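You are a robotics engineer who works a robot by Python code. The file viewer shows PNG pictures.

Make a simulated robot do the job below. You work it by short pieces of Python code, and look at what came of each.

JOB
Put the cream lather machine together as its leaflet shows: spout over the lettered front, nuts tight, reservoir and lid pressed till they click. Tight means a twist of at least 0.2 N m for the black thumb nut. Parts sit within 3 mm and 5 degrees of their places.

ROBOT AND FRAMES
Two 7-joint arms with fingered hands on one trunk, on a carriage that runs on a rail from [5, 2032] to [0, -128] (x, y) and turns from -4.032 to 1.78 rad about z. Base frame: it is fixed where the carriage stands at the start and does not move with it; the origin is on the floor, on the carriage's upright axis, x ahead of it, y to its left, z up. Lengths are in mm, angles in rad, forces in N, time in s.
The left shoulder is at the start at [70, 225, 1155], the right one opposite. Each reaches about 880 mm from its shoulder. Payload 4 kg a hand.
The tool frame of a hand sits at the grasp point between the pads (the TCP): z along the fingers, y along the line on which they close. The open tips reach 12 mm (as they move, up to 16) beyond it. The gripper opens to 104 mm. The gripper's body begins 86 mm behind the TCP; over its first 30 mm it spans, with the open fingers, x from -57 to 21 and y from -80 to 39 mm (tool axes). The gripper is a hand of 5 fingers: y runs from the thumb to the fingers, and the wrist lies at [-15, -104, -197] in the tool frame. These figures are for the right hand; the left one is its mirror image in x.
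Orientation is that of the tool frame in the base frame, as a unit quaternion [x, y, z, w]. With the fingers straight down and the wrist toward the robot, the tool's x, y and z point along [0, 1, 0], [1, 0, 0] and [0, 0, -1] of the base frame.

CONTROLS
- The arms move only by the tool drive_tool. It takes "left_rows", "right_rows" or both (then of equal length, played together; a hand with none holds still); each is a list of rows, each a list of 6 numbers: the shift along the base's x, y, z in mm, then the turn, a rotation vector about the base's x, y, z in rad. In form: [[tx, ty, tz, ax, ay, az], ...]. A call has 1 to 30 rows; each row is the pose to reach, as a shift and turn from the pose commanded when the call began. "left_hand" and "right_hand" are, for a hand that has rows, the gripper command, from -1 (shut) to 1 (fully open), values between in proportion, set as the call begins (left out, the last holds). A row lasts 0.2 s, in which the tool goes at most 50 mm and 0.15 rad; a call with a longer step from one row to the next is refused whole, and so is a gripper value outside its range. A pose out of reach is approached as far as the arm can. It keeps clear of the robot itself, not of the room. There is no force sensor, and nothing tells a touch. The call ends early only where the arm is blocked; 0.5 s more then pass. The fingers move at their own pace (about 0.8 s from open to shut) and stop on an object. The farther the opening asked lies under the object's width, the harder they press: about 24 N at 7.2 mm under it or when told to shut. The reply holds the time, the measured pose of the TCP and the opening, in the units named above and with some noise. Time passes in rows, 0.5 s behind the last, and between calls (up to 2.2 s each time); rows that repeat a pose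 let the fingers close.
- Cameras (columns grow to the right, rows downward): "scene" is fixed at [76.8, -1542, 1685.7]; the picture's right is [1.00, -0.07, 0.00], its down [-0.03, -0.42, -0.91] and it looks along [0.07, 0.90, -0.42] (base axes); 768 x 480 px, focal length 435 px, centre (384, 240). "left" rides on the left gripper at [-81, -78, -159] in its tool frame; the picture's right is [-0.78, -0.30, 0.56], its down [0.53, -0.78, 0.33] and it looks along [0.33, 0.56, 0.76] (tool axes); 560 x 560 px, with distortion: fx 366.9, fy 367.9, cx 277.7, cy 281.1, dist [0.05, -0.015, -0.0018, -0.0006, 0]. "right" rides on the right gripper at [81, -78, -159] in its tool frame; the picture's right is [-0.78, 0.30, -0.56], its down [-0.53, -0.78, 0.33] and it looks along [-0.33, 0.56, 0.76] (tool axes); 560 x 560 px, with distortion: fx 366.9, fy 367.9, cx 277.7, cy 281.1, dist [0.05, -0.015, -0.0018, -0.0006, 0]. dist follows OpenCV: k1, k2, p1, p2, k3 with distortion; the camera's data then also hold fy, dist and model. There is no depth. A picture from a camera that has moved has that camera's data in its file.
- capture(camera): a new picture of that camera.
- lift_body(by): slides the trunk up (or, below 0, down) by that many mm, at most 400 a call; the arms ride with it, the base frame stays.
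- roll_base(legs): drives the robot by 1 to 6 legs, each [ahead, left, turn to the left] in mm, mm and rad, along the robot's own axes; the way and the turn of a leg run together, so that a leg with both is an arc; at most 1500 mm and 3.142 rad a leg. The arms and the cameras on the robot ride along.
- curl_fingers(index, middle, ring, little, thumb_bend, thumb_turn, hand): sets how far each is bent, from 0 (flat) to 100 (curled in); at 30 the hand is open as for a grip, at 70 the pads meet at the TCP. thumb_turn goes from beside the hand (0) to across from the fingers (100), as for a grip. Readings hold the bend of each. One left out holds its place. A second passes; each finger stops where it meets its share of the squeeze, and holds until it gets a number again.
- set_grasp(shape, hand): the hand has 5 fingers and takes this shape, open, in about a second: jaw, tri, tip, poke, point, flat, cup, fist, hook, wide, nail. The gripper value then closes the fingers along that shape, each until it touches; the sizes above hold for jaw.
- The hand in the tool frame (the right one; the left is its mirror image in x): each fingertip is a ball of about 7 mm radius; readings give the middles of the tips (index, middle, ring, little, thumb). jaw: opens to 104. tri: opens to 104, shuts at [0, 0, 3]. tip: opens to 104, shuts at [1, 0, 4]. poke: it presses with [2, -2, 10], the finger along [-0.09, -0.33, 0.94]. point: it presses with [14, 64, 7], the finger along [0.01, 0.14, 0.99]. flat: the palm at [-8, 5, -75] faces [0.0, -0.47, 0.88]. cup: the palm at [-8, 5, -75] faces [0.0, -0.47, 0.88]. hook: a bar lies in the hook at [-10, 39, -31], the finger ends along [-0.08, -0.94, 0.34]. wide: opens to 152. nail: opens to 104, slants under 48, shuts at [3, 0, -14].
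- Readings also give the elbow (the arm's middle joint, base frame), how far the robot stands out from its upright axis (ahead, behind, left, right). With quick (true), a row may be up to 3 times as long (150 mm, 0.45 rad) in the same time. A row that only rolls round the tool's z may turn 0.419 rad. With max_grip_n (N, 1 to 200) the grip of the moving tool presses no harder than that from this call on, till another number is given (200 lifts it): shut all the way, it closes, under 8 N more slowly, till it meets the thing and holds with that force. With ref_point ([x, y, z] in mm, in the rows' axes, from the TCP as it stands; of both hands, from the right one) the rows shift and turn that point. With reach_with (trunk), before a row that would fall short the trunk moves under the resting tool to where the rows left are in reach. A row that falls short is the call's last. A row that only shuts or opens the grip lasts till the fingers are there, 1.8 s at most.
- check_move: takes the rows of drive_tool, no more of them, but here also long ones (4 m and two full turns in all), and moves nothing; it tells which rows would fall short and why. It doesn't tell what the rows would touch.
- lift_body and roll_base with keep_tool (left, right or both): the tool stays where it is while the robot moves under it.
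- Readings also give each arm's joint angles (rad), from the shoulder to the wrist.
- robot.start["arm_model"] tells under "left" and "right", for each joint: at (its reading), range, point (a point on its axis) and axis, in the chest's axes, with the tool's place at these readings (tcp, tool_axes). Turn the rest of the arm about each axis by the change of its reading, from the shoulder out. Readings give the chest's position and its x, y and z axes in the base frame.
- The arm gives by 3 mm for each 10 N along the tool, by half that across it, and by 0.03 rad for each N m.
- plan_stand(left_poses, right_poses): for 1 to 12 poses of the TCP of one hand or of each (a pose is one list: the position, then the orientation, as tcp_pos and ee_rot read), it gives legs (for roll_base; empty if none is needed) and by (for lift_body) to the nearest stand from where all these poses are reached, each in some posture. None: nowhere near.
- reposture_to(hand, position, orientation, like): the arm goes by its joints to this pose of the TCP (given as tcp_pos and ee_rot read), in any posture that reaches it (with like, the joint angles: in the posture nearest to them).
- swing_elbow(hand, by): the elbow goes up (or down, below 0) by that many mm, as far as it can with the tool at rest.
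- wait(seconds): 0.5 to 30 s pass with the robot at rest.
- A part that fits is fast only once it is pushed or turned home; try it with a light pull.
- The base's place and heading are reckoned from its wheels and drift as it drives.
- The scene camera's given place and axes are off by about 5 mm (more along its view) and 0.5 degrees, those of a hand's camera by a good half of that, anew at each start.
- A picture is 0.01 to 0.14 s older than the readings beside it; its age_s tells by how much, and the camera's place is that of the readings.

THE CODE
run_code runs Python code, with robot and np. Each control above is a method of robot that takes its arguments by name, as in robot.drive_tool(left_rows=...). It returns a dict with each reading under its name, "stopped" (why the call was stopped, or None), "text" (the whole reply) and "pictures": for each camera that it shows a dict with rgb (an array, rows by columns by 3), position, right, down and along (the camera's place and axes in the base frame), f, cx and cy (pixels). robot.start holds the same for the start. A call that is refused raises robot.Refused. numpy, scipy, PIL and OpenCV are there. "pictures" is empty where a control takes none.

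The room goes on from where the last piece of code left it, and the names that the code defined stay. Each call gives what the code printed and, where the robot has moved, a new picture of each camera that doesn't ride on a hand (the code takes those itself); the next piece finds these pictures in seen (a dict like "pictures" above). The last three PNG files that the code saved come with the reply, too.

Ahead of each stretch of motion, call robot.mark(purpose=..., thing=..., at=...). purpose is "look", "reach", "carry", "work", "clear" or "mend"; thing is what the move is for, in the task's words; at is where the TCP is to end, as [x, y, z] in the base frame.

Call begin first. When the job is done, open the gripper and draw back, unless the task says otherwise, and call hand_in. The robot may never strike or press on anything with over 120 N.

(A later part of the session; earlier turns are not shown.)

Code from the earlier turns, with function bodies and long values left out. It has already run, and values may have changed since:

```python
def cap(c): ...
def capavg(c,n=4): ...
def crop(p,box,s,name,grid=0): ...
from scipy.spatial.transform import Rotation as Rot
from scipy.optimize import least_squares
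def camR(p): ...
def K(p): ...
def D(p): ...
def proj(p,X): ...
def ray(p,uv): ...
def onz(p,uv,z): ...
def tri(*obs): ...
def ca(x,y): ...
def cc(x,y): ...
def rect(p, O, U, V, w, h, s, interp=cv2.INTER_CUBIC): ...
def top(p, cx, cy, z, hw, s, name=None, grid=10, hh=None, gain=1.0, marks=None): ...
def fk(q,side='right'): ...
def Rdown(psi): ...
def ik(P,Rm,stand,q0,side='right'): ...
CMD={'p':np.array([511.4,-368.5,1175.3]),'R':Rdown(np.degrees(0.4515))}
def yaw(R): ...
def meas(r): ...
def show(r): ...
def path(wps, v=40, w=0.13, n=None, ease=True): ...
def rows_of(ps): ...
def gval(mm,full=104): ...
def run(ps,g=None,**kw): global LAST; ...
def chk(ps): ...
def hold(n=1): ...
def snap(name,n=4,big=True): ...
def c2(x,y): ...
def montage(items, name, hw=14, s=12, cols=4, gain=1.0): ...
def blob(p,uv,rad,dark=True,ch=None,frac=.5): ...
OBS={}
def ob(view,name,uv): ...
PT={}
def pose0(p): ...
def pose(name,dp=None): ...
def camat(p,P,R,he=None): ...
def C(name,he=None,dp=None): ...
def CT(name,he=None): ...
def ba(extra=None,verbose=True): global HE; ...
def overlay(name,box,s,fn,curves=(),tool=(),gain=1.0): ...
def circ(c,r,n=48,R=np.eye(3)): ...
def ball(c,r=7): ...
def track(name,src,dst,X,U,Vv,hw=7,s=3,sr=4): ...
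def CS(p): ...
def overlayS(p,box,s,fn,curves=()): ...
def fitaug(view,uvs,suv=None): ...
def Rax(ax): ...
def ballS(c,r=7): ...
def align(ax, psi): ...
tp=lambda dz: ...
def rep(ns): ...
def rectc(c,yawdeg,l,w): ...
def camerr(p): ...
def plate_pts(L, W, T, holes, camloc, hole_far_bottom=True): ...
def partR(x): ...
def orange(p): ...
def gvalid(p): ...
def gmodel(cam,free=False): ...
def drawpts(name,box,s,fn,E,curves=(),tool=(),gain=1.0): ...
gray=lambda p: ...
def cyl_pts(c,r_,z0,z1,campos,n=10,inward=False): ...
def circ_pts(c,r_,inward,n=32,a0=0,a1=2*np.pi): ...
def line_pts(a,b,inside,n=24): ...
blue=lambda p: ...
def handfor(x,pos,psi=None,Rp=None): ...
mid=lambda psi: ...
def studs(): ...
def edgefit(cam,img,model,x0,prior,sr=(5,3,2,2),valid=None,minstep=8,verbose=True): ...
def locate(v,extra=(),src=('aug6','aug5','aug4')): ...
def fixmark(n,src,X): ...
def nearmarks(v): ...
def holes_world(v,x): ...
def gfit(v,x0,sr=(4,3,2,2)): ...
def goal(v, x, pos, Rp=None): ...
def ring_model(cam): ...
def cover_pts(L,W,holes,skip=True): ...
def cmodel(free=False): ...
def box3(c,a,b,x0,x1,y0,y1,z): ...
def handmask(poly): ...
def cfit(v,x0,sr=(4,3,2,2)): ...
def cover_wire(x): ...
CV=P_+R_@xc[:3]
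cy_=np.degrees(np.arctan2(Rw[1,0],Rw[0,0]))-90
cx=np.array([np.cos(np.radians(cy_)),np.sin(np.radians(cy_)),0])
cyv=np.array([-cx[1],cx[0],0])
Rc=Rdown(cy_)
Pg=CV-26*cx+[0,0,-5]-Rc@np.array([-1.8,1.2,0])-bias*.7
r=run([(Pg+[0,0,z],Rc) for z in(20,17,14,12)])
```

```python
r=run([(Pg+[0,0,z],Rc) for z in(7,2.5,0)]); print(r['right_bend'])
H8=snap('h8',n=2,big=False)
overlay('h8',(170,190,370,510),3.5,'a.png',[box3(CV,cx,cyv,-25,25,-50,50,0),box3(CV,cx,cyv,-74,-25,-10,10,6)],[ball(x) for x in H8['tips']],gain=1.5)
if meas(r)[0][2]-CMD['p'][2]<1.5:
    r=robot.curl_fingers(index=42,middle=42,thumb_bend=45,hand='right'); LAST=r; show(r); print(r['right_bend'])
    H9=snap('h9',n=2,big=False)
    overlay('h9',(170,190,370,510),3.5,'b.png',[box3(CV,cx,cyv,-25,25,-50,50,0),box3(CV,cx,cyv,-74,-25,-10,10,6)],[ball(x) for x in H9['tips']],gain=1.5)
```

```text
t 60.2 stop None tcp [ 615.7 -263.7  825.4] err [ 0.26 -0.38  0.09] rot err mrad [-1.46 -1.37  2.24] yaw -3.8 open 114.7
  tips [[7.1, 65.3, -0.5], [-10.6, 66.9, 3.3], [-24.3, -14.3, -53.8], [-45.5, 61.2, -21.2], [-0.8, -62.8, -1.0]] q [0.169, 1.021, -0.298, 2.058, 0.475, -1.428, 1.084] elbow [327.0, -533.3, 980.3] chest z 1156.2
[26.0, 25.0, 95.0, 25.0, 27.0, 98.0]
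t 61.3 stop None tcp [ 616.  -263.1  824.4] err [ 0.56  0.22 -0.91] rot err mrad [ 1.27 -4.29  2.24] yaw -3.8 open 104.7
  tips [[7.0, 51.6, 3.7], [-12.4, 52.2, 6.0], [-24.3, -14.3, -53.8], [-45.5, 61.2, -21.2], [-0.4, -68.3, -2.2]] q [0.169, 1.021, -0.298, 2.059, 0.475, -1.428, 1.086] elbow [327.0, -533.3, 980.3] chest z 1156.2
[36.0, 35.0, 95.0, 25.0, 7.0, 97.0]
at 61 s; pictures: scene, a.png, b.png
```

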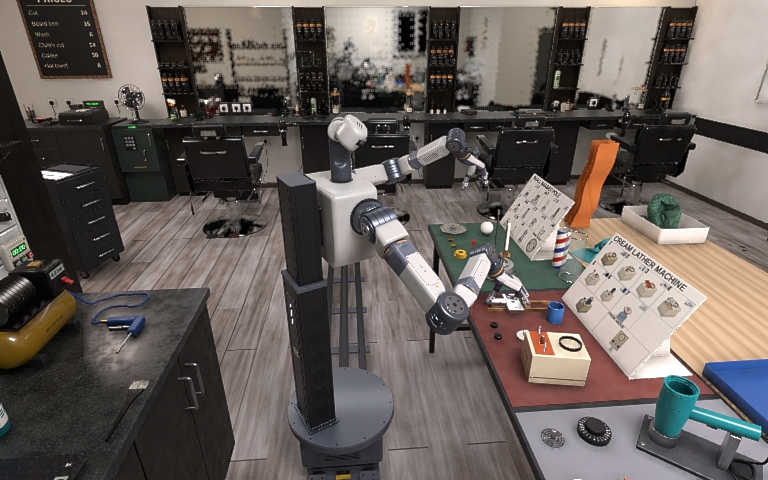

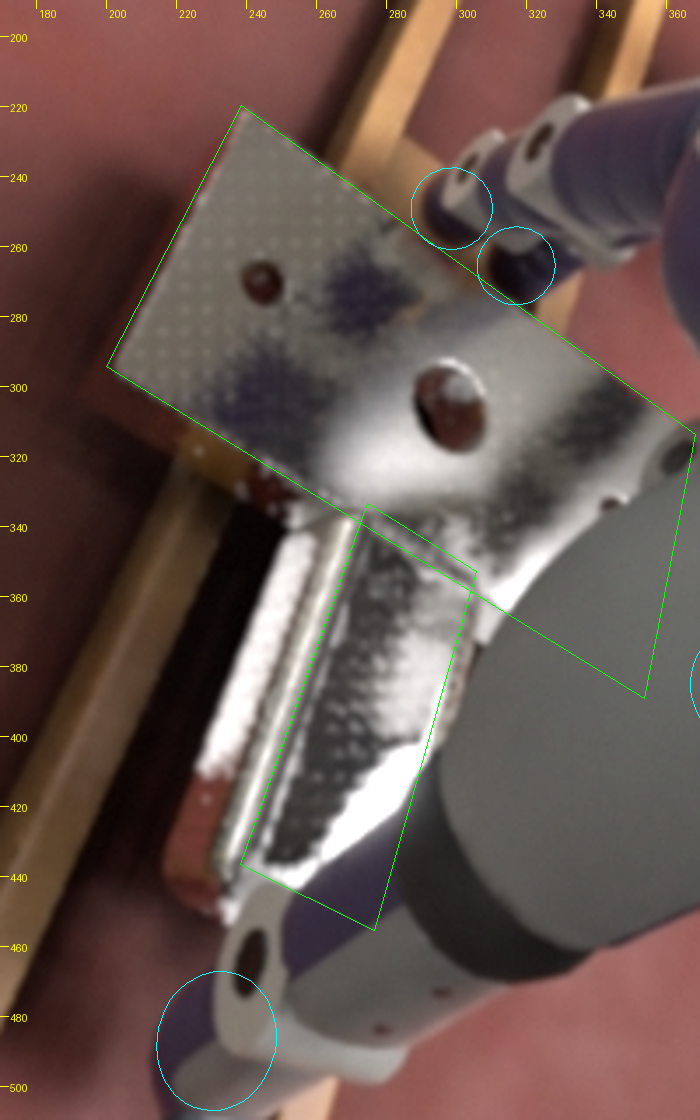

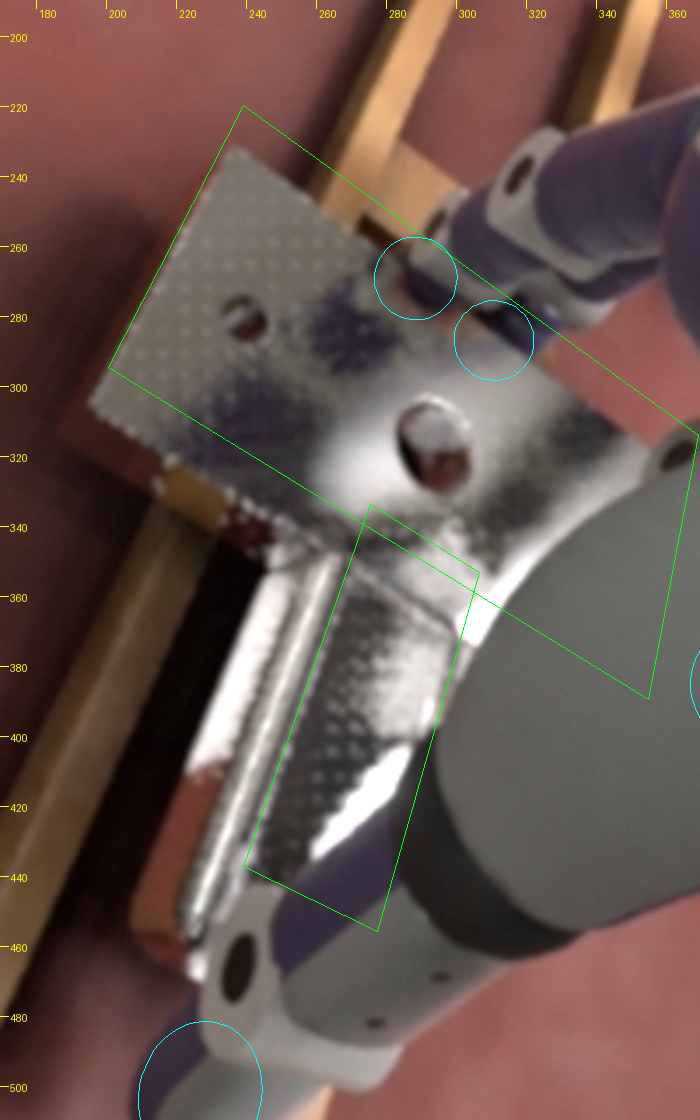

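```python
cvalid=handmask([[[372,312],[335,330],[312,358],[294,385],[290,400],[400,450],[400,312]],[[276,230],[274,268],[325,305],[335,290],[345,240]]])
x9,E=cfit('h9',np.array([-2,20.5,-5.5,0,0,0.]),sr=(5,3,2,2))
P=CMD['p'].copy()
r=run([(P+[0,0,z],Rc) for z in(2,5,9,12)]); print(r['right_bend'])
H10=snap('h10',n=2,big=False); xc,E=cfit('h10',x9,sr=(5,3,2,2))
drawpts('h10',(170,190,370,520),4,'b.png',E,[],cover_wire(x9),gain=1.4)
```

```text
fit [-1.87 19.91 -4.74 -0.05  0.31  1.12] 
  sd [0.16 0.28 0.45 0.37 0.32 0.2 ] n 59 / 112 rms px 0.53
t 62.6 stop None tcp [ 615.5 -263.1  837.6] err [0.06 0.22 0.29] rot err mrad [0.1  2.83 3.7 ] yaw -3.7 open 89.7
  tips [[7.2, 39.3, 6.9], [-11.1, 39.2, 5.1], [-24.3, -14.3, -53.8], [-45.5, 61.2, -21.2], [0.6, -64.4, -0.3]] q [0.199, 1.045, -0.302, 2.075, 0.511, -1.452, 1.089] elbow [336.6, -535.7, 984.7] chest z 1154.2
[43.0, 44.0, 95.0, 25.0, 29.0, 96.0]
fit [-1.15 20.31 -7.37 12.19 -5.22  4.21] 
  sd [0.39 1.11 1.77 0.83 0.74 0.32] n 26 / 112 rms px 0.81
at 63 s; pictures: scene, b.png
```

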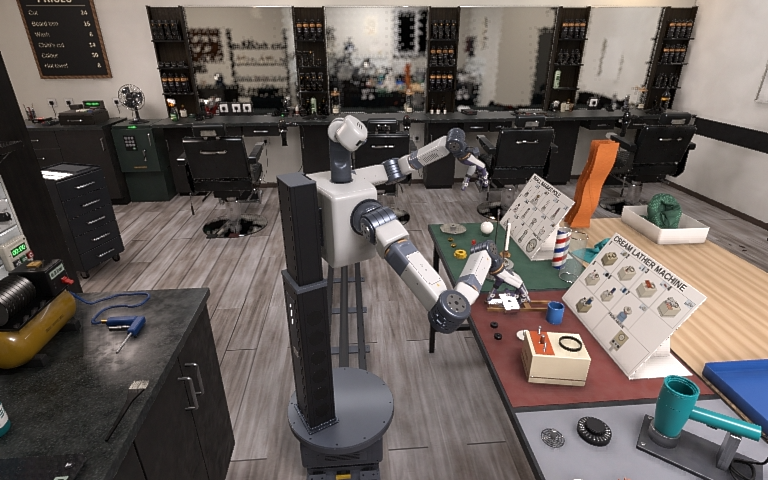

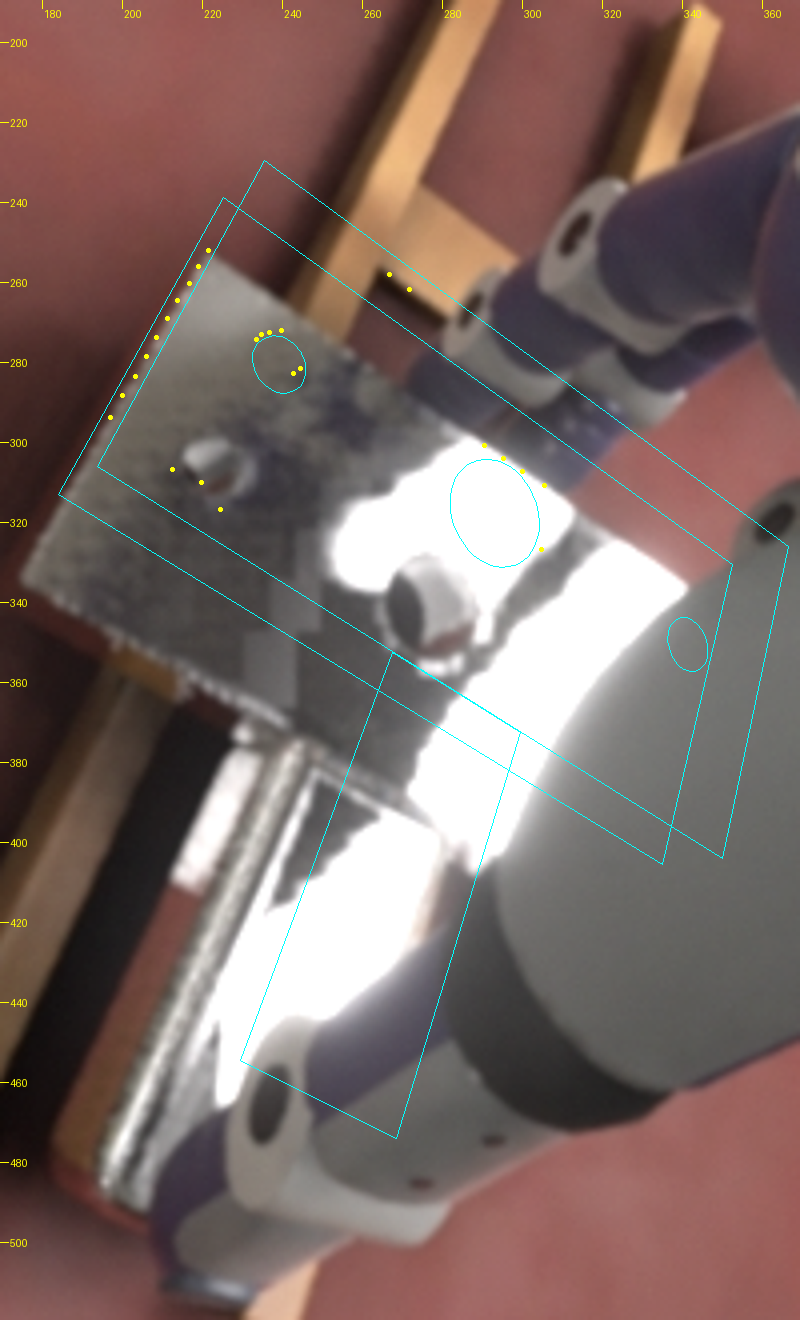

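```python
cam=CT('h10')
pts=np.array([[50,-25,0],[50,25,0],[36,0,0],[0,0,0],[10,28,6],[-10,28,6]]); uv=np.array([(221.5,253),(174,334.5),(224.5,307.5),(277,342),(248.5,381),(280,398.5)])
S=least_squares(lambda x:(proj(cam,pts@partR(x).T+x[:3])-uv).ravel(),[0,10,0,0,0,0]); print(S.x,S.fun)
xc,E=cfit('h10',S.x,sr=(3,2,2))
P_,R_=pose('h10'); W=lambda q:P_+R_@(xc[:3]+partR(xc)@np.array(q,float))
for q in [(50,-25,-12),(-50,-25,-12),(22,25,-12),(-22,25,-12),(0,77,-12),(0,74,6)]: print(q,W(q))
drawpts('h10',(170,190,370,520),3.5,'b.png',E,[],cover_wire(xc),gain=1.4)
S2=capavg('scene',4); overlayS(S2,(480,275,550,325),15,'a.png',[P_+c@R_.T for c in cover_wire(xc)[:3]])
```

```text
[-2.75  8.06  5.61 -3.24  0.85  1.19] [ 0.04  0.36  1.19  0.46 -1.3  -1.23  0.44 -0.28 -0.43 -0.36 -0.02  0.99]
fit [-2.11  7.84  4.31 -4.48 -0.19  1.19] 
  sd [0.16 0.23 0.45 0.47 0.41 0.2 ] n 69 / 112 rms px 0.5
(50, -25, -12) [ 653.27 -218.35  822.93]
(-50, -25, -12) [ 644.5  -317.96  823.19]
(22, 25, -12) [ 601.15 -241.88  819.16]
(-22, 25, -12) [ 597.29 -285.71  819.28]
(0, 77, -12) [ 547.57 -259.26  815.23]
(0, 74, 6) [ 549.18 -259.35  833.4 ]
at 63 s; pictures: b.png, a.png
```

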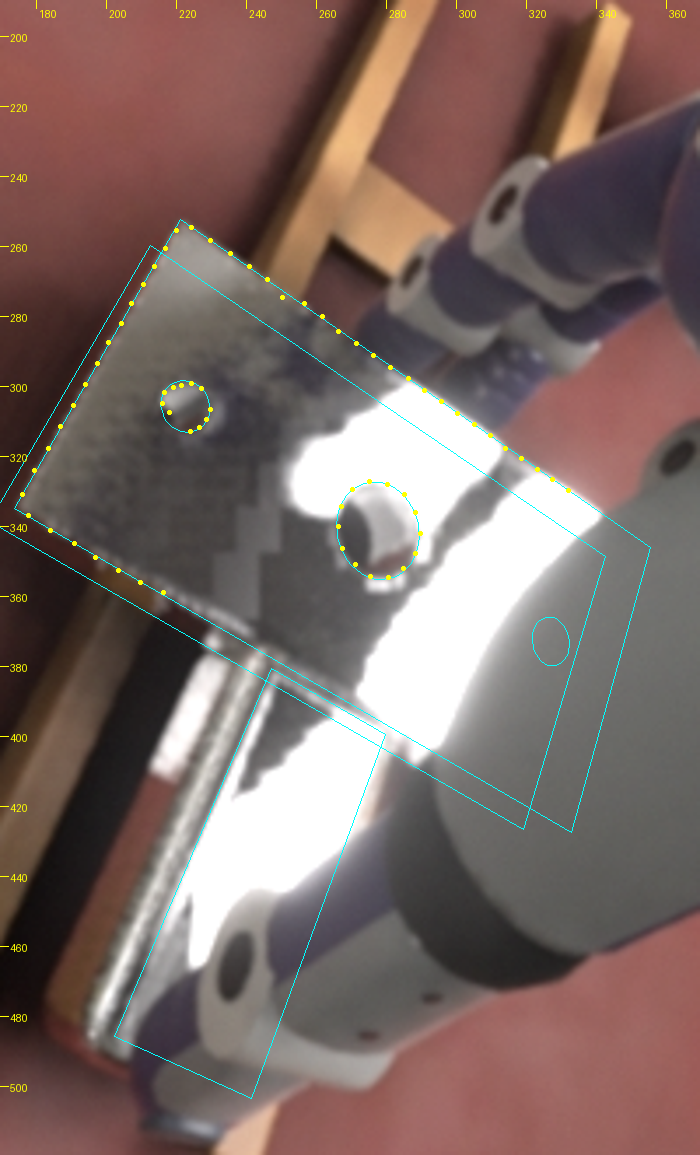

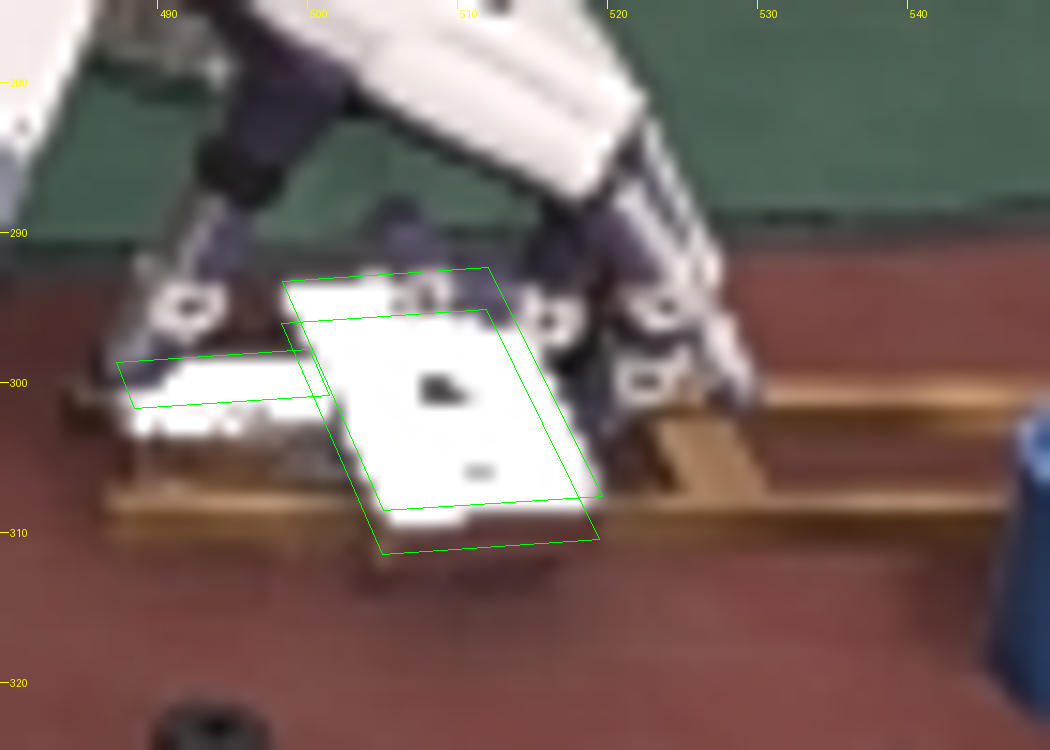

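```python
r=robot.curl_fingers(index=30,middle=30,thumb_bend=24,hand='right'); LAST=r; show(r); print(r['right_bend'])
P=CMD['p'].copy()
up=[(P+[0,0,20],Rc),([600,-262,885],Rdown(-25))]
for trial in [up+[([585,-262,880],Rdown(-95)),([585,-262,828],Rdown(-95))], up+[([585,-262,880],Rdown(-95)),([560,-450,975],Rdown(-101)),([553,-584,960],Rdown(-101.4)),([553,-584,912],Rdown(-101.4))]]:
    print(robot.check_move(right_rows=rows_of(trial))['text'])
qn=np.array(r['right_joint angles'])
for zc in (1155,1235):
    st=(0,-125,.452,zc); q=qn
    for P_,ps_ in [([600,-262,885],-25),([590,-262,880],-50),([585,-262,880],-75),([585,-262,880],-95),([585,-262,828],-95),([570,-350,930],-98),([560,-450,975],-101),([553,-584,960],-101.4),([553,-584,912],-101.4)]:
        q,e=ik(P_,Rdown(ps_),st,q); el=Rot.from_euler('z',.452).apply(fk(q)[2][3])+[0,-125,zc]; print(zc,P_,ps_,q,round(e,1),el.round())
```

```text
t 63.9 stop None tcp [ 615.  -262.9  837.6] err [-0.44  0.42  0.29] rot err mrad [0.1  2.83 3.7 ] yaw -3.7 open 98.4
  tips [[6.7, 49.0, 6.3], [-12.2, 57.3, 6.1], [-24.3, -14.3, -53.8], [-45.5, 61.2, -21.2], [0.0, -63.8, -1.2]] q [0.197, 1.045, -0.302, 2.077, 0.51, -1.452, 1.091] elbow [336.6, -535.7, 984.7] chest z 1154.2
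[36.0, 30.0, 95.0, 25.0, 9.0, 95.0]
every row is in reach
right fingertips at the last pose, as now bent (base frame): [[588.0, -312.0, 822.0], [568.0, -319.0, 822.0], [562.0, -246.0, 882.0], [535.0, -319.0, 849.0], [591.0, -199.0, 829.0]]
right hand would fall short: row 4, 5, 6 (row 4: joint 3, 6 at its end (1 is at the shoulder); short by 18.0 mm and 0.0 rad; another posture of the arm reaches the last pose; with reach_with the robot looks for a place from which the rows are in reach)
right fingertips at the last pose, as now bent (base frame): [[550.0, -634.0, 906.0], [530.0, -639.0, 906.0], [532.0, -566.0, 966.0], [497.0, -635.0, 933.0], [566.0, -522.0, 913.0]]
1155 [600, -262, 885] -25 [ 0.37  0.93 -0.33  2.14  0.42 -1.9   1.34] 0.0 [ 362. -498.  967.]
1155 [590, -262, 880] -50 [ 1.05  1.12 -1.2   2.06  0.78 -1.96  2.11] 0.0 [ 424. -500. 1078.]
1155 [585, -262, 880] -75 [ 1.5   1.03 -1.72  1.92  1.16 -1.96  2.63] 0.0 [ 456. -467. 1138.]
1155 [585, -262, 880] -95 [ 1.6   0.96 -1.84  1.78  1.39 -1.96  2.91] 0.0 [ 467. -447. 1155.]
1155 [585, -262, 828] -95 [ 1.51  0.93 -1.88  1.73  1.34 -1.86  2.93] 0.0 [ 471. -438. 1135.]
1155 [570, -350, 930] -98 [ 1.96  1.2  -2.13  1.92  1.44 -1.96  2.82] 0.0 [ 417. -517. 1199.]
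1155 [560, -450, 975] -101 [ 2.41  1.37 -2.52  1.87  1.37 -1.96  2.59] 30.7 [ 365. -565. 1204.]
1155 [553, -584, 960] -101.4 [ 1.42  1.76 -1.44  1.82  1.08 -1.96  2.19] 0.0 [ 271. -619. 1164.]
1155 [553, -584, 912] -101.4 [ 1.37  1.74 -1.54  1.81  1.08 -1.83  2.27] 0.0 [ 275. -618. 1163.]
1235 [600, -262, 885] -25 [ 0.22  0.88 -0.38  2.05  0.28 -1.71  1.38] 0.0 [ 334. -500. 1023.]
1235 [590, -262, 880] -50 [ 0.49  0.92 -0.72  1.97  0.4  -1.96  1.92] 0.0 [ 380. -483. 1052.]
1235 [585, -262, 880] -75 [ 1.06  0.98 -1.39  1.83  0.9  -1.96  2.57] 0.0 [ 442. -463. 1138.]
1235 [585, -262, 880] -95 [ 1.21  0.93 -1.55  1.69  1.16 -1.96  2.88] 0.0 [ 459. -443. 1158.]
1235 [585, -262, 828] -95 [ 1.13  0.89 -1.59  1.6   1.11 -1.86  2.88] 0.0 [ 458. -432. 1137.]
1235 [570, -350, 930] -98 [ 1.35  1.21 -1.63  1.87  1.22 -1.96  2.82] 0.0 [ 419. -517. 1203.]
1235 [560, -450, 975] -101 [ 1.62  1.48 -1.82  1.92  1.2  -1.96  2.63] 0.0 [ 354. -578. 1233.]
1235 [553, -584, 960] -101.4 [ 1.58  1.73 -1.82  1.79  1.04 -1.78  2.29] 0.0 [ 279. -617. 1230.]
1235 [553, -584, 912] -101.4 [ 1.52  1.68 -1.91  1.75  1.04 -1.65  2.37] 0.0 [ 293. -611. 1229.]
at 64 s; pictures: scene
```

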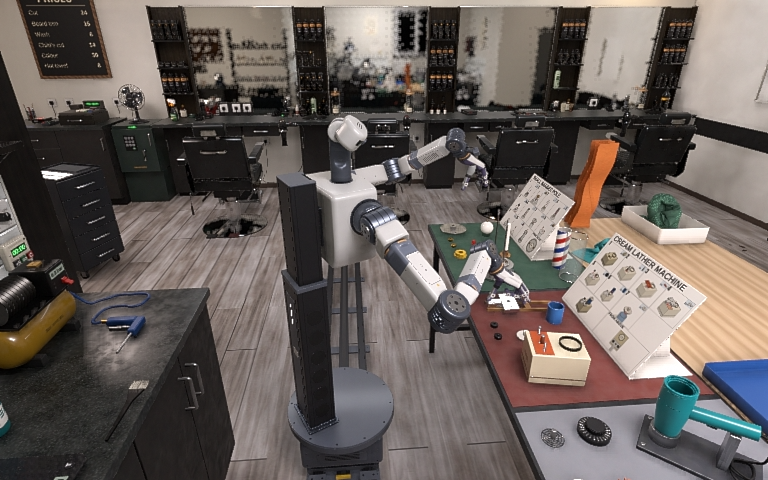

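```python
r=robot.lift_body(by=130); LAST=r; CMD['p']=CMD['p']+[0,0,130]; show(r); print(r['left_tcp_pos'],r['chest position'])
r=robot.set_grasp(shape='tri',hand='right'); LAST=r; show(r); print(r['right_bend'])
I0=snap('i0')
v='i0'; p=I0
ob(v,'nut1',blob(p,proj(C(v),PT['nut1'])[0],8)); ob(v,'nut2',blob(p,proj(C(v),PT['nut2'])[0],7))
print(proj(C(v),[PT['nut1'],PT['nut2']]),OBS[(v,'nut1')],OBS[(v,'nut2')])
for trial in [[([595,-262,900],Rdown(-50)),([585,-262,870],Rdown(-95)),([585,-262,828],Rdown(-95)),([585,-262,880],Rdown(-95)),([560,-450,965],Rdown(-101)),([553,-584,960],Rdown(-101.4)),([553,-584,912],Rdown(-101.4))]]:
    print(robot.check_move(right_rows=rows_of(trial))['text'])
```

```text
t 66.2 stop None tcp [ 614.9 -264.   965.2] err [-0.54 -0.68 -2.11] rot err mrad [ 1.36 -1.46  0.88] yaw -3.9 open 107.4
  tips [[6.0, 55.0, 3.6], [-10.5, 59.3, 4.3], [-24.3, -14.3, -53.8], [-45.5, 61.2, -21.2], [5.5, -67.2, -0.8]] q [0.19, 1.045, -0.3, 2.077, 0.504, -1.449, 1.093] elbow [334.6, -538.7, 1116.3] chest z 1284.7
[586.9, 151.0, 1255.6] [-0.0, -125.3, 1284.7]
t 67.0 stop None tcp [ 615.1 -264.4  966.9] err [-0.34 -1.08 -0.41] rot err mrad [ 1.36 -1.46  0.88] yaw -3.9 open 100.7
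  tips [[7.2, 58.0, 2.6], [-9.0, 58.7, 4.0], [-25.5, -6.1, -54.5], [-36.8, -7.8, -54.5], [0.5, -59.1, 1.5]] q [0.19, 1.045, -0.3, 2.077, 0.504, -1.449, 1.093] elbow [334.6, -538.7, 1116.3] chest z 1284.7
[30.0, 30.0, 95.0, 92.0, 32.0, 97.0]
[[262.61 534.5 ]
 [318.65 561.65]] [263.02 533.96] [314.68 560.4 ]
every row is in reach
right fingertips at the last pose, as now bent (base frame): [[549.0, -643.0, 908.0], [532.0, -640.0, 907.0], [530.0, -572.0, 966.0], [518.0, -569.0, 966.0], [564.0, -526.0, 909.0]]
at 67 s; pictures: scene, a.png
```

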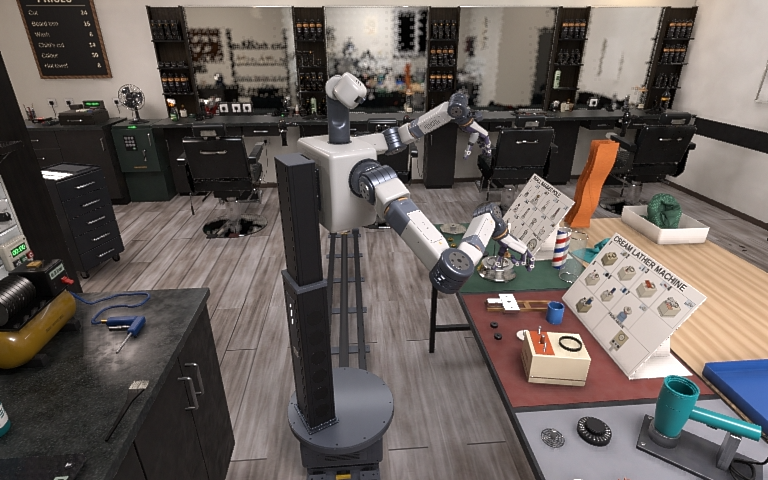

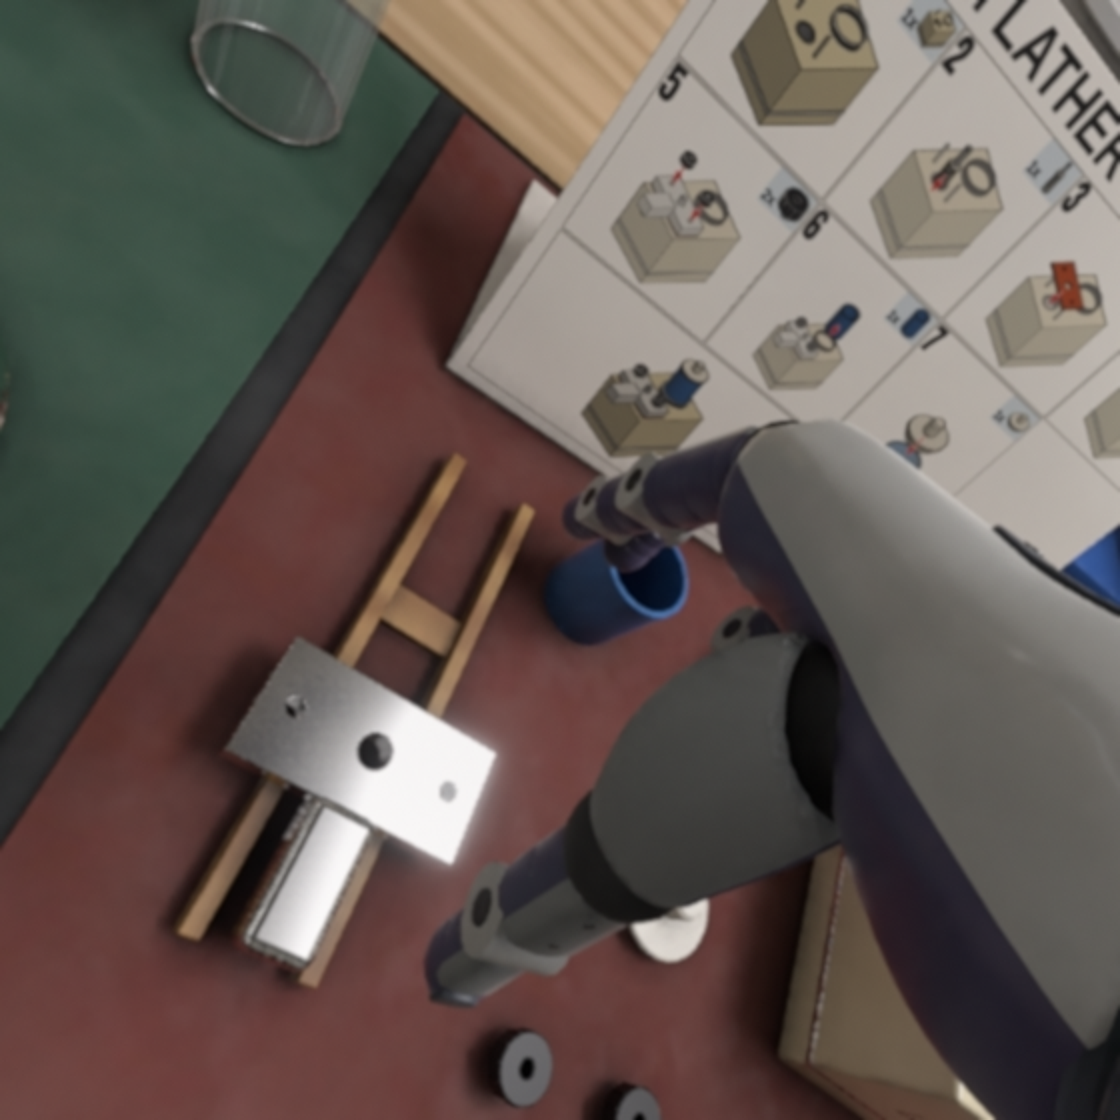

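```python
del OBS[(v,'nut2')]; locate(v,src=('aug1',))
P_,R_=pose(v); c0=R_.T@(onz(C(v),c2(375,750),830.5)-P_)
xc,E=edgefit(CT(v),p['rgb'],cmodel(),np.r_[c0,0,0,0],lambda y:np.r_[y[3:5]/.5,(y[2]-c0[2])/.5],sr=(4,3,2,2),minstep=12)
def cover_world(v,xc):
    global CV,cy_,cx,cyv
    P_,R_=pose(v); CV=P_+R_@xc[:3]; Rw=R_@partR(xc); cy_=np.degrees(np.arctan2(-Rw[1,1],-Rw[0,1])); print('cover',CV,cy_,Rw[:,2])
    cx=np.array([np.cos(np.radians(cy_)),np.sin(np.radians(cy_)),0]); cyv=np.array([-cx[1],cx[0],0])
cover_world(v,xc)
Rc=Rdown(cy_-90); Pg=CV-42.5*cx; Pg[2]=858
robot.mark(purpose='reach',thing='spout cover',at=[Pg[0],Pg[1],829])
ps=path([(Pg+[8,0,50],Rdown(-58)),(Pg,Rc)],v=30); chk(ps)
r=run(ps,g=gval(42))
I1=snap('i1')
overlay('i1',(110,200,370,470),4,'b.png',[box3(CV,cx,cyv,-25,25,-50,50,0),box3(CV,cx,cyv,-74,-25,-10,10,6)],[ball(x) for x in I1['tips'][[0,1,4]]],gain=1.5)
```

```text
i0 dp [-0.3   0.27 -0.16  0.36  1.33  1.08] pose-cmd [-0.44 -0.17 -0.32] [1.05 0.6  1.52] res {'nut1': [0.0, 0.1], 'Llid': [-0.0, 0.1], 'Li7': [-0.1, -0.1], 'Lfin': [0.0, -0.0]}
fit [ -1.67   7.74 136.27   1.26  -0.79   1.81] 
  sd [0.11 0.12 0.42 0.39 0.36 0.12] n 111 / 112 rms px 0.34
cover [ 622.52 -265.53  830.71] -5.66519819872512 [0.02 0.01 1.  ]
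every row is in reach
right fingertips at the last pose, as now bent (base frame): [[582.0, -320.0, 854.0], [565.0, -319.0, 853.0], [556.0, -252.0, 912.0], [544.0, -250.0, 912.0], [586.0, -203.0, 855.0]]
t 70.3 stop None tcp [ 580.  -262.2  857.2] err [-0.23 -0.87 -0.8 ] rot err mrad [-1.9   2.1   0.86] yaw -95.6 open 41.3
  tips [[8.5, 27.6, 4.4], [-8.8, 28.1, 4.2], [-25.5, -6.1, -54.5], [-36.0, -7.6, -61.6], [-0.4, -28.0, 2.5]] q [0.775, 0.817, -1.115, 1.567, 0.824, -2.016, 2.756] elbow [424.4, -430.2, 1117.2] chest z 1285.2
at 70 s; pictures: scene, a.png, b.png
```

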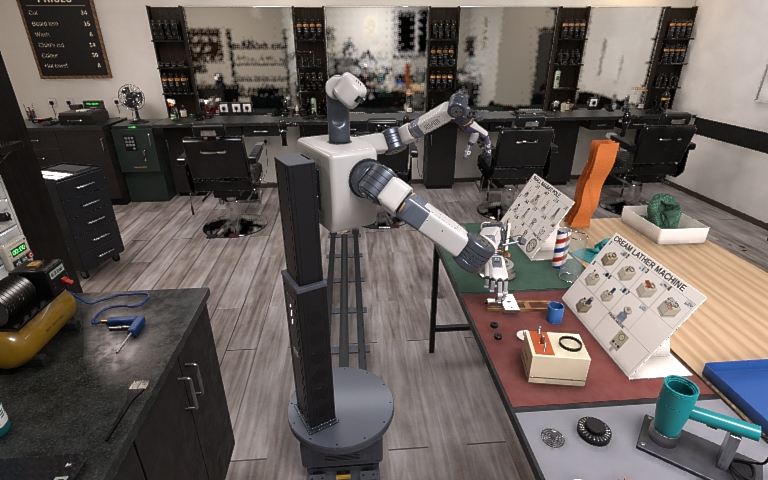

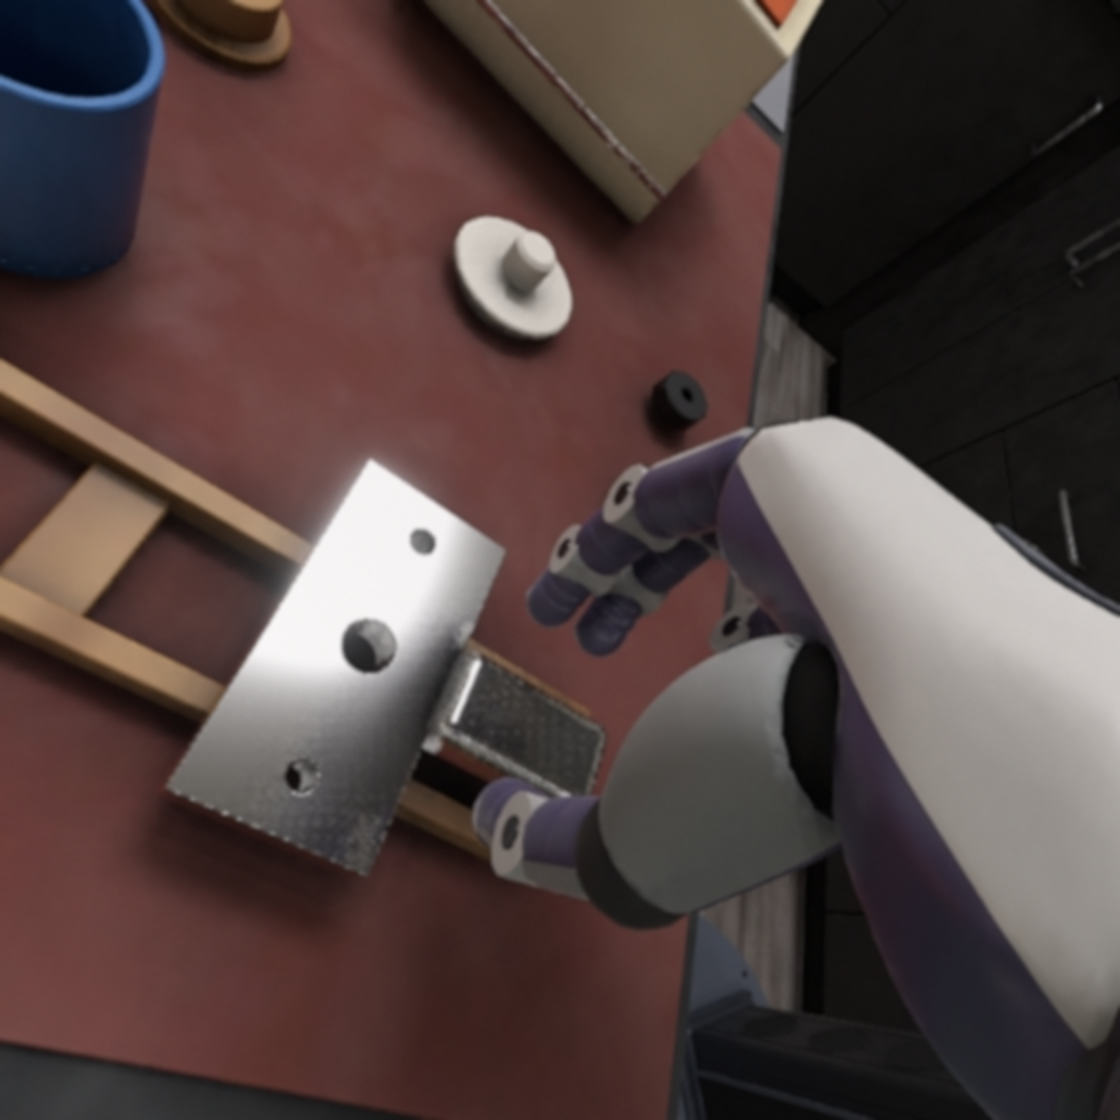

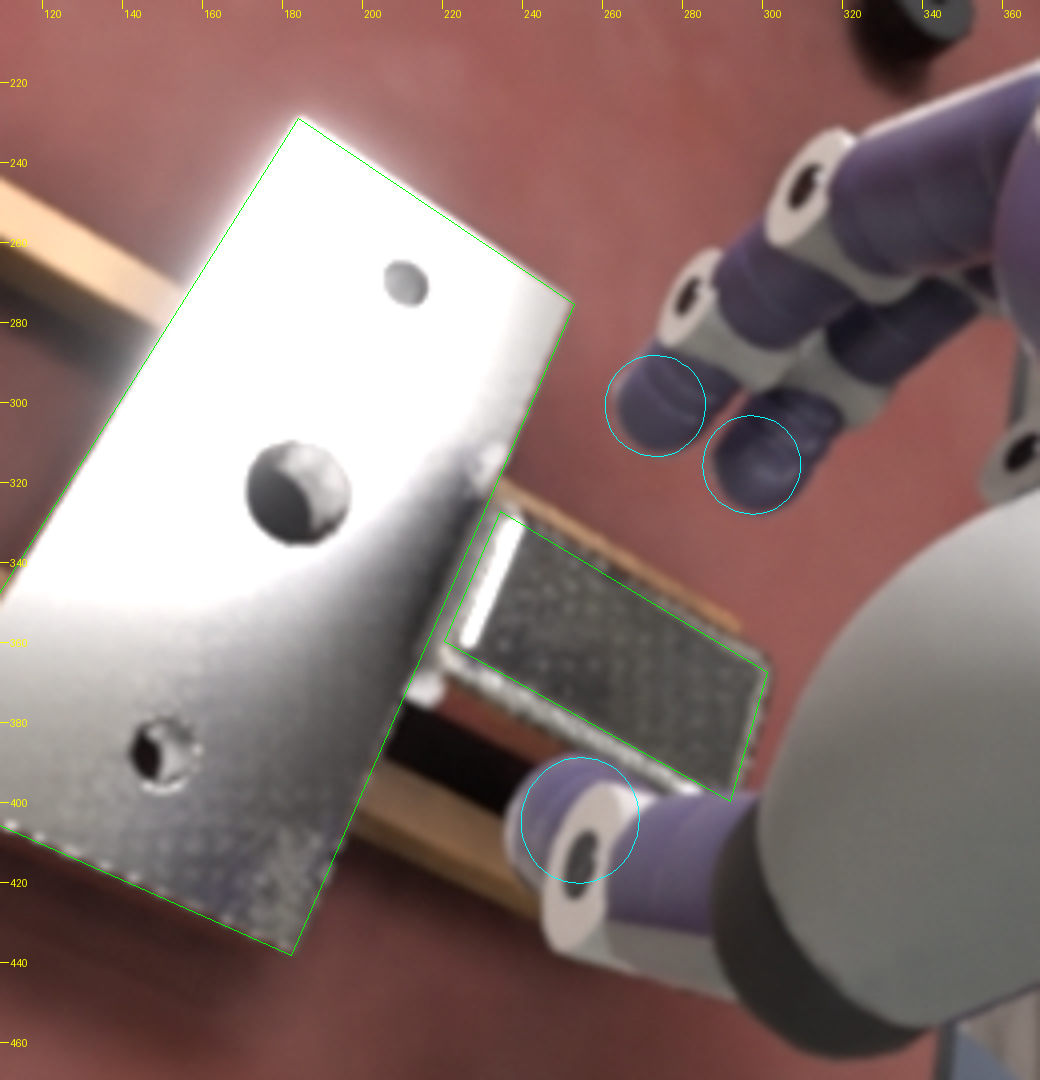

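```python
v='i1'; p=I1; P_,R_=pose(v); c0=R_.T@(CV-P_)
cvalid=handmask([[[262,270],[262,315],[300,335],[400,330],[400,220],[300,220]],[[235,388],[270,385],[300,380],[300,470],[235,470]]])
xc,E=edgefit(CT(v),p['rgb'],cmodel(),np.r_[c0,0,0,90],lambda y:np.r_[y[3:5]/1.5],sr=(4,3,2,2),minstep=12,valid=cvalid); print(c0)
cover_world(v,xc)
Rc=Rdown(cy_-90); bias=pose(v)[0]-CMD['p']; Pg=CV-42*cx; Pg[2]=CV[2]-.8; Pg=Pg-bias; print(Pg)
r=run(path([(Pg,Rc)],v=9),g=gval(36))
I2=snap('i2',n=2,big=False)
overlay('i2',(130,200,370,470),3.5,'a.png',[box3(CV,cx,cyv,-25,25,-50,50,0),box3(CV,cx,cyv,-74,-25,-10,10,6)],[ball(x) for x in I2['tips'][[0,1,4]]],gain=1.5)
if meas(r)[0][2]-CMD['p'][2]<1.5:
    r=run(hold(1),g=-1); print(r['right_bend'])
    I3=snap('i3',n=2,big=False); x3,E=cfit('i3',np.r_[pose('i3')[1].T@(CV-pose('i3')[0]),0,0,90])
    drawpts('i3',(130,200,370,470),4,'b.png',E,[],cover_wire(x3)+[ball(x) for x in I3['tips'][[0,1,4]]],gain=1.5)
```

```text
fit [42.61 -0.37 26.31  1.36  1.18 89.58] 
  sd [0.07 0.1  0.35 0.43 0.31 0.07] n 108 / 112 rms px 0.54
[42.58 -0.36 26.93]
cover [ 622.55 -265.53  831.33] 174.7690342631026 [-0.03  0.    1.  ]
[ 664.47 -269.01  830.85]
t 71.6 stop None tcp [ 590.  -262.3  852.6] err [-74.47   6.71  21.75] rot err mrad [   0.    0. 2773.] yaw -116.3 open 33.8
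  tips [[8.6, 25.7, 3.9], [-8.8, 25.4, 4.2], [-25.5, -6.1, -54.5], [-37.2, -7.1, -61.2], [0.0, -26.0, 3.2]] q [0.852, 0.775, -1.145, 1.375, 1.025, -2.014, 3.011] elbow [437.6, -417.2, 1121.4] chest z 1284.5
t: 71.6
left_tcp_pos: [586.4, 151.5, 1254.4]
left_ee_rot: [0.531, 0.847, 0.0, 0.0]
left_opening: 103.8
left_shape: jaw
left_bend: [30.0, 30.0, 30.0, 30.0, 30.0, 97.0]
left_fingertips: [[-5.1, 57.8, 3.0], [11.2, 58.8, 4.5], [28.4, 60.0, -0.5], [42.5, 57.4, -19.6], [0.0, -59.2, 1.9]]
left_joint angles: [1.562, 0.124, -1.009, 1.309, 0.81, -1.763, 0.918]
left_elbow: [261.7, 279.2, 1292.7]
right_tcp_pos: [590.0, -262.3, 852.6]
right_ee_rot: [0.974, -0.228, 0.0, 0.0]
right_opening: 33.8
right_shape: tri
right_bend: [56.0, 56.0, 95.0, 96.0, 57.0, 100.0]
right_fingertips: [[8.6, 25.7, 3.9], [-8.8, 25.4, 4.2], [-25.5, -6.1, -54.5], [-37.2, -7.1, -61.2], [0.0, -26.0, 3.2]]
right_joint angles: [0.852, 0.775, -1.145, 1.375, 1.025, -2.014, 3.011]
right_elbow: [437.6, -417.2, 1121.4]
right hand out of reach, approached as far as the arm can: row 4 (row 4: joint 6, 7 at its end (1 is at the shoulder); short by 2.0 mm and 0.087 rad)
right joints allow a turn about the tool's z of: [0.0, -2.793]
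trunk travel left (down, up): [-780.0, 160.0]
robot x, y, heading: [2.4, -121.0, 0.453]
stands out: [1156.0, 228.0, 2193.0, 526.0]
chest position: [-0.4, -125.5, 1284.5]
chest axes: [[0.8998, 0.4363, 0.0], [-0.4363, 0.8998, 0.0], [0.0, 0.0, 1.0]]
at 72 s; pictures: scene, a.png
```

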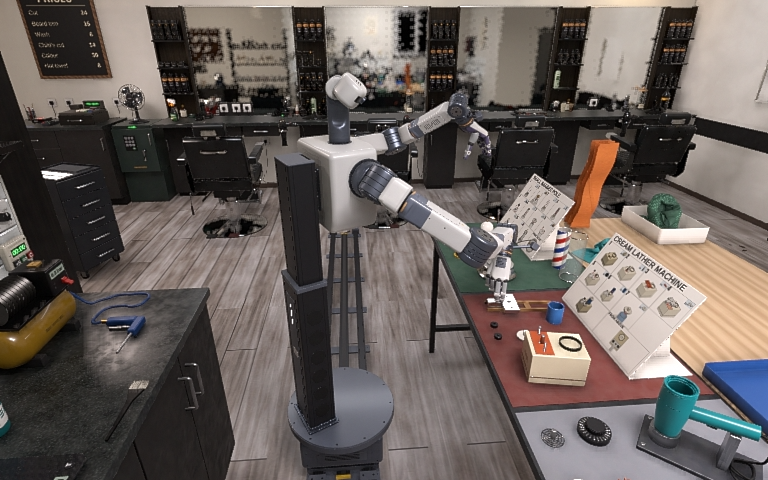

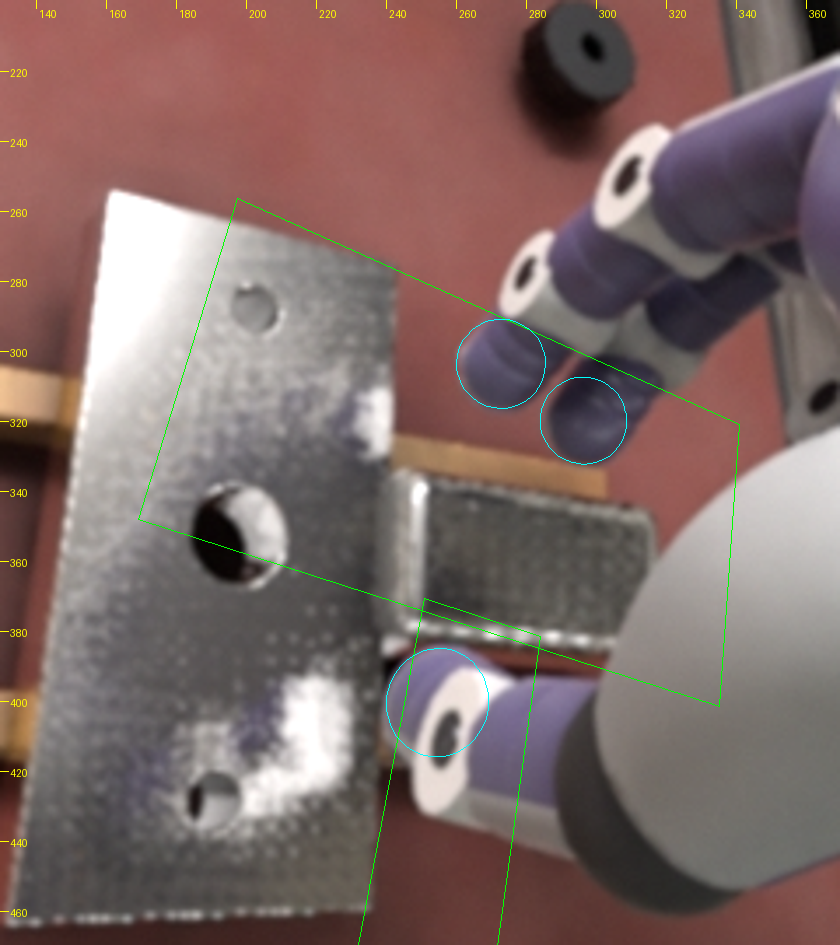

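```python
CMD['p']=np.array([590.,-262.2,852.8]); CMD['R']=Rdown(-116.3)
xc=np.array([42.61,-.37,26.6,1.0,-1.0,-90.4]); xc,E=edgefit(CT('i1'),I1['rgb'],cmodel(),xc,lambda y:np.r_[y[3:5]/.7],sr=(3,2,2),minstep=12,valid=cvalid); cover_world('i1',xc)
assert abs(cy_+5.5)<2
Rc=Rdown(cy_-90); Pg=CV-42*cx; Pg[2]=829.9; print(Pg)
robot.mark(purpose='mend',thing='spout cover',at=Pg.tolist())
r=run(path([(Pg+[0,0,20],Rc)],v=9))
I2=snap('i2',n=2,big=False); print(camerr(I2))
overlay('i2',(130,200,370,470),3.5,'a.png',[box3(CV,cx,cyv,-25,25,-50,50,0),box3(CV,cx,cyv,-74,-25,-10,10,6)],[ball(x) for x in I2['tips'][[0,1,4]]],gain=1.5)
```

```text
fit [ 42.45  -0.29  26.57  -0.99   0.87 -90.39] 
  sd [0.06 0.1  0.33 0.33 0.41 0.08] n 109 / 112 rms px 0.43
cover [ 622.38 -265.59  831.07] -5.245122493278651 [-0.02  0.    1.  ]
[ 580.56 -261.75  829.9 ]
t 73.1 stop None tcp [ 582.8 -261.5  849.9] err [2.24 0.25 0.  ] rot err mrad [-0.09 -2.   -4.48] yaw -95.5 open 33.8
  tips [[8.6, 25.7, 3.9], [-8.8, 25.4, 4.2], [-25.5, -6.1, -54.5], [-37.2, -7.1, -61.2], [0.0, -26.0, 3.2]] q [0.846, 0.834, -1.237, 1.555, 0.888, -1.955, 2.796] elbow [430.4, -431.6, 1129.2] chest z 1284.5
(array([1.28, 0.19, 1.69]), array([ 0.5 , -2.09, -3.75]))
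at 73 s; pictures: scene, a.png
```

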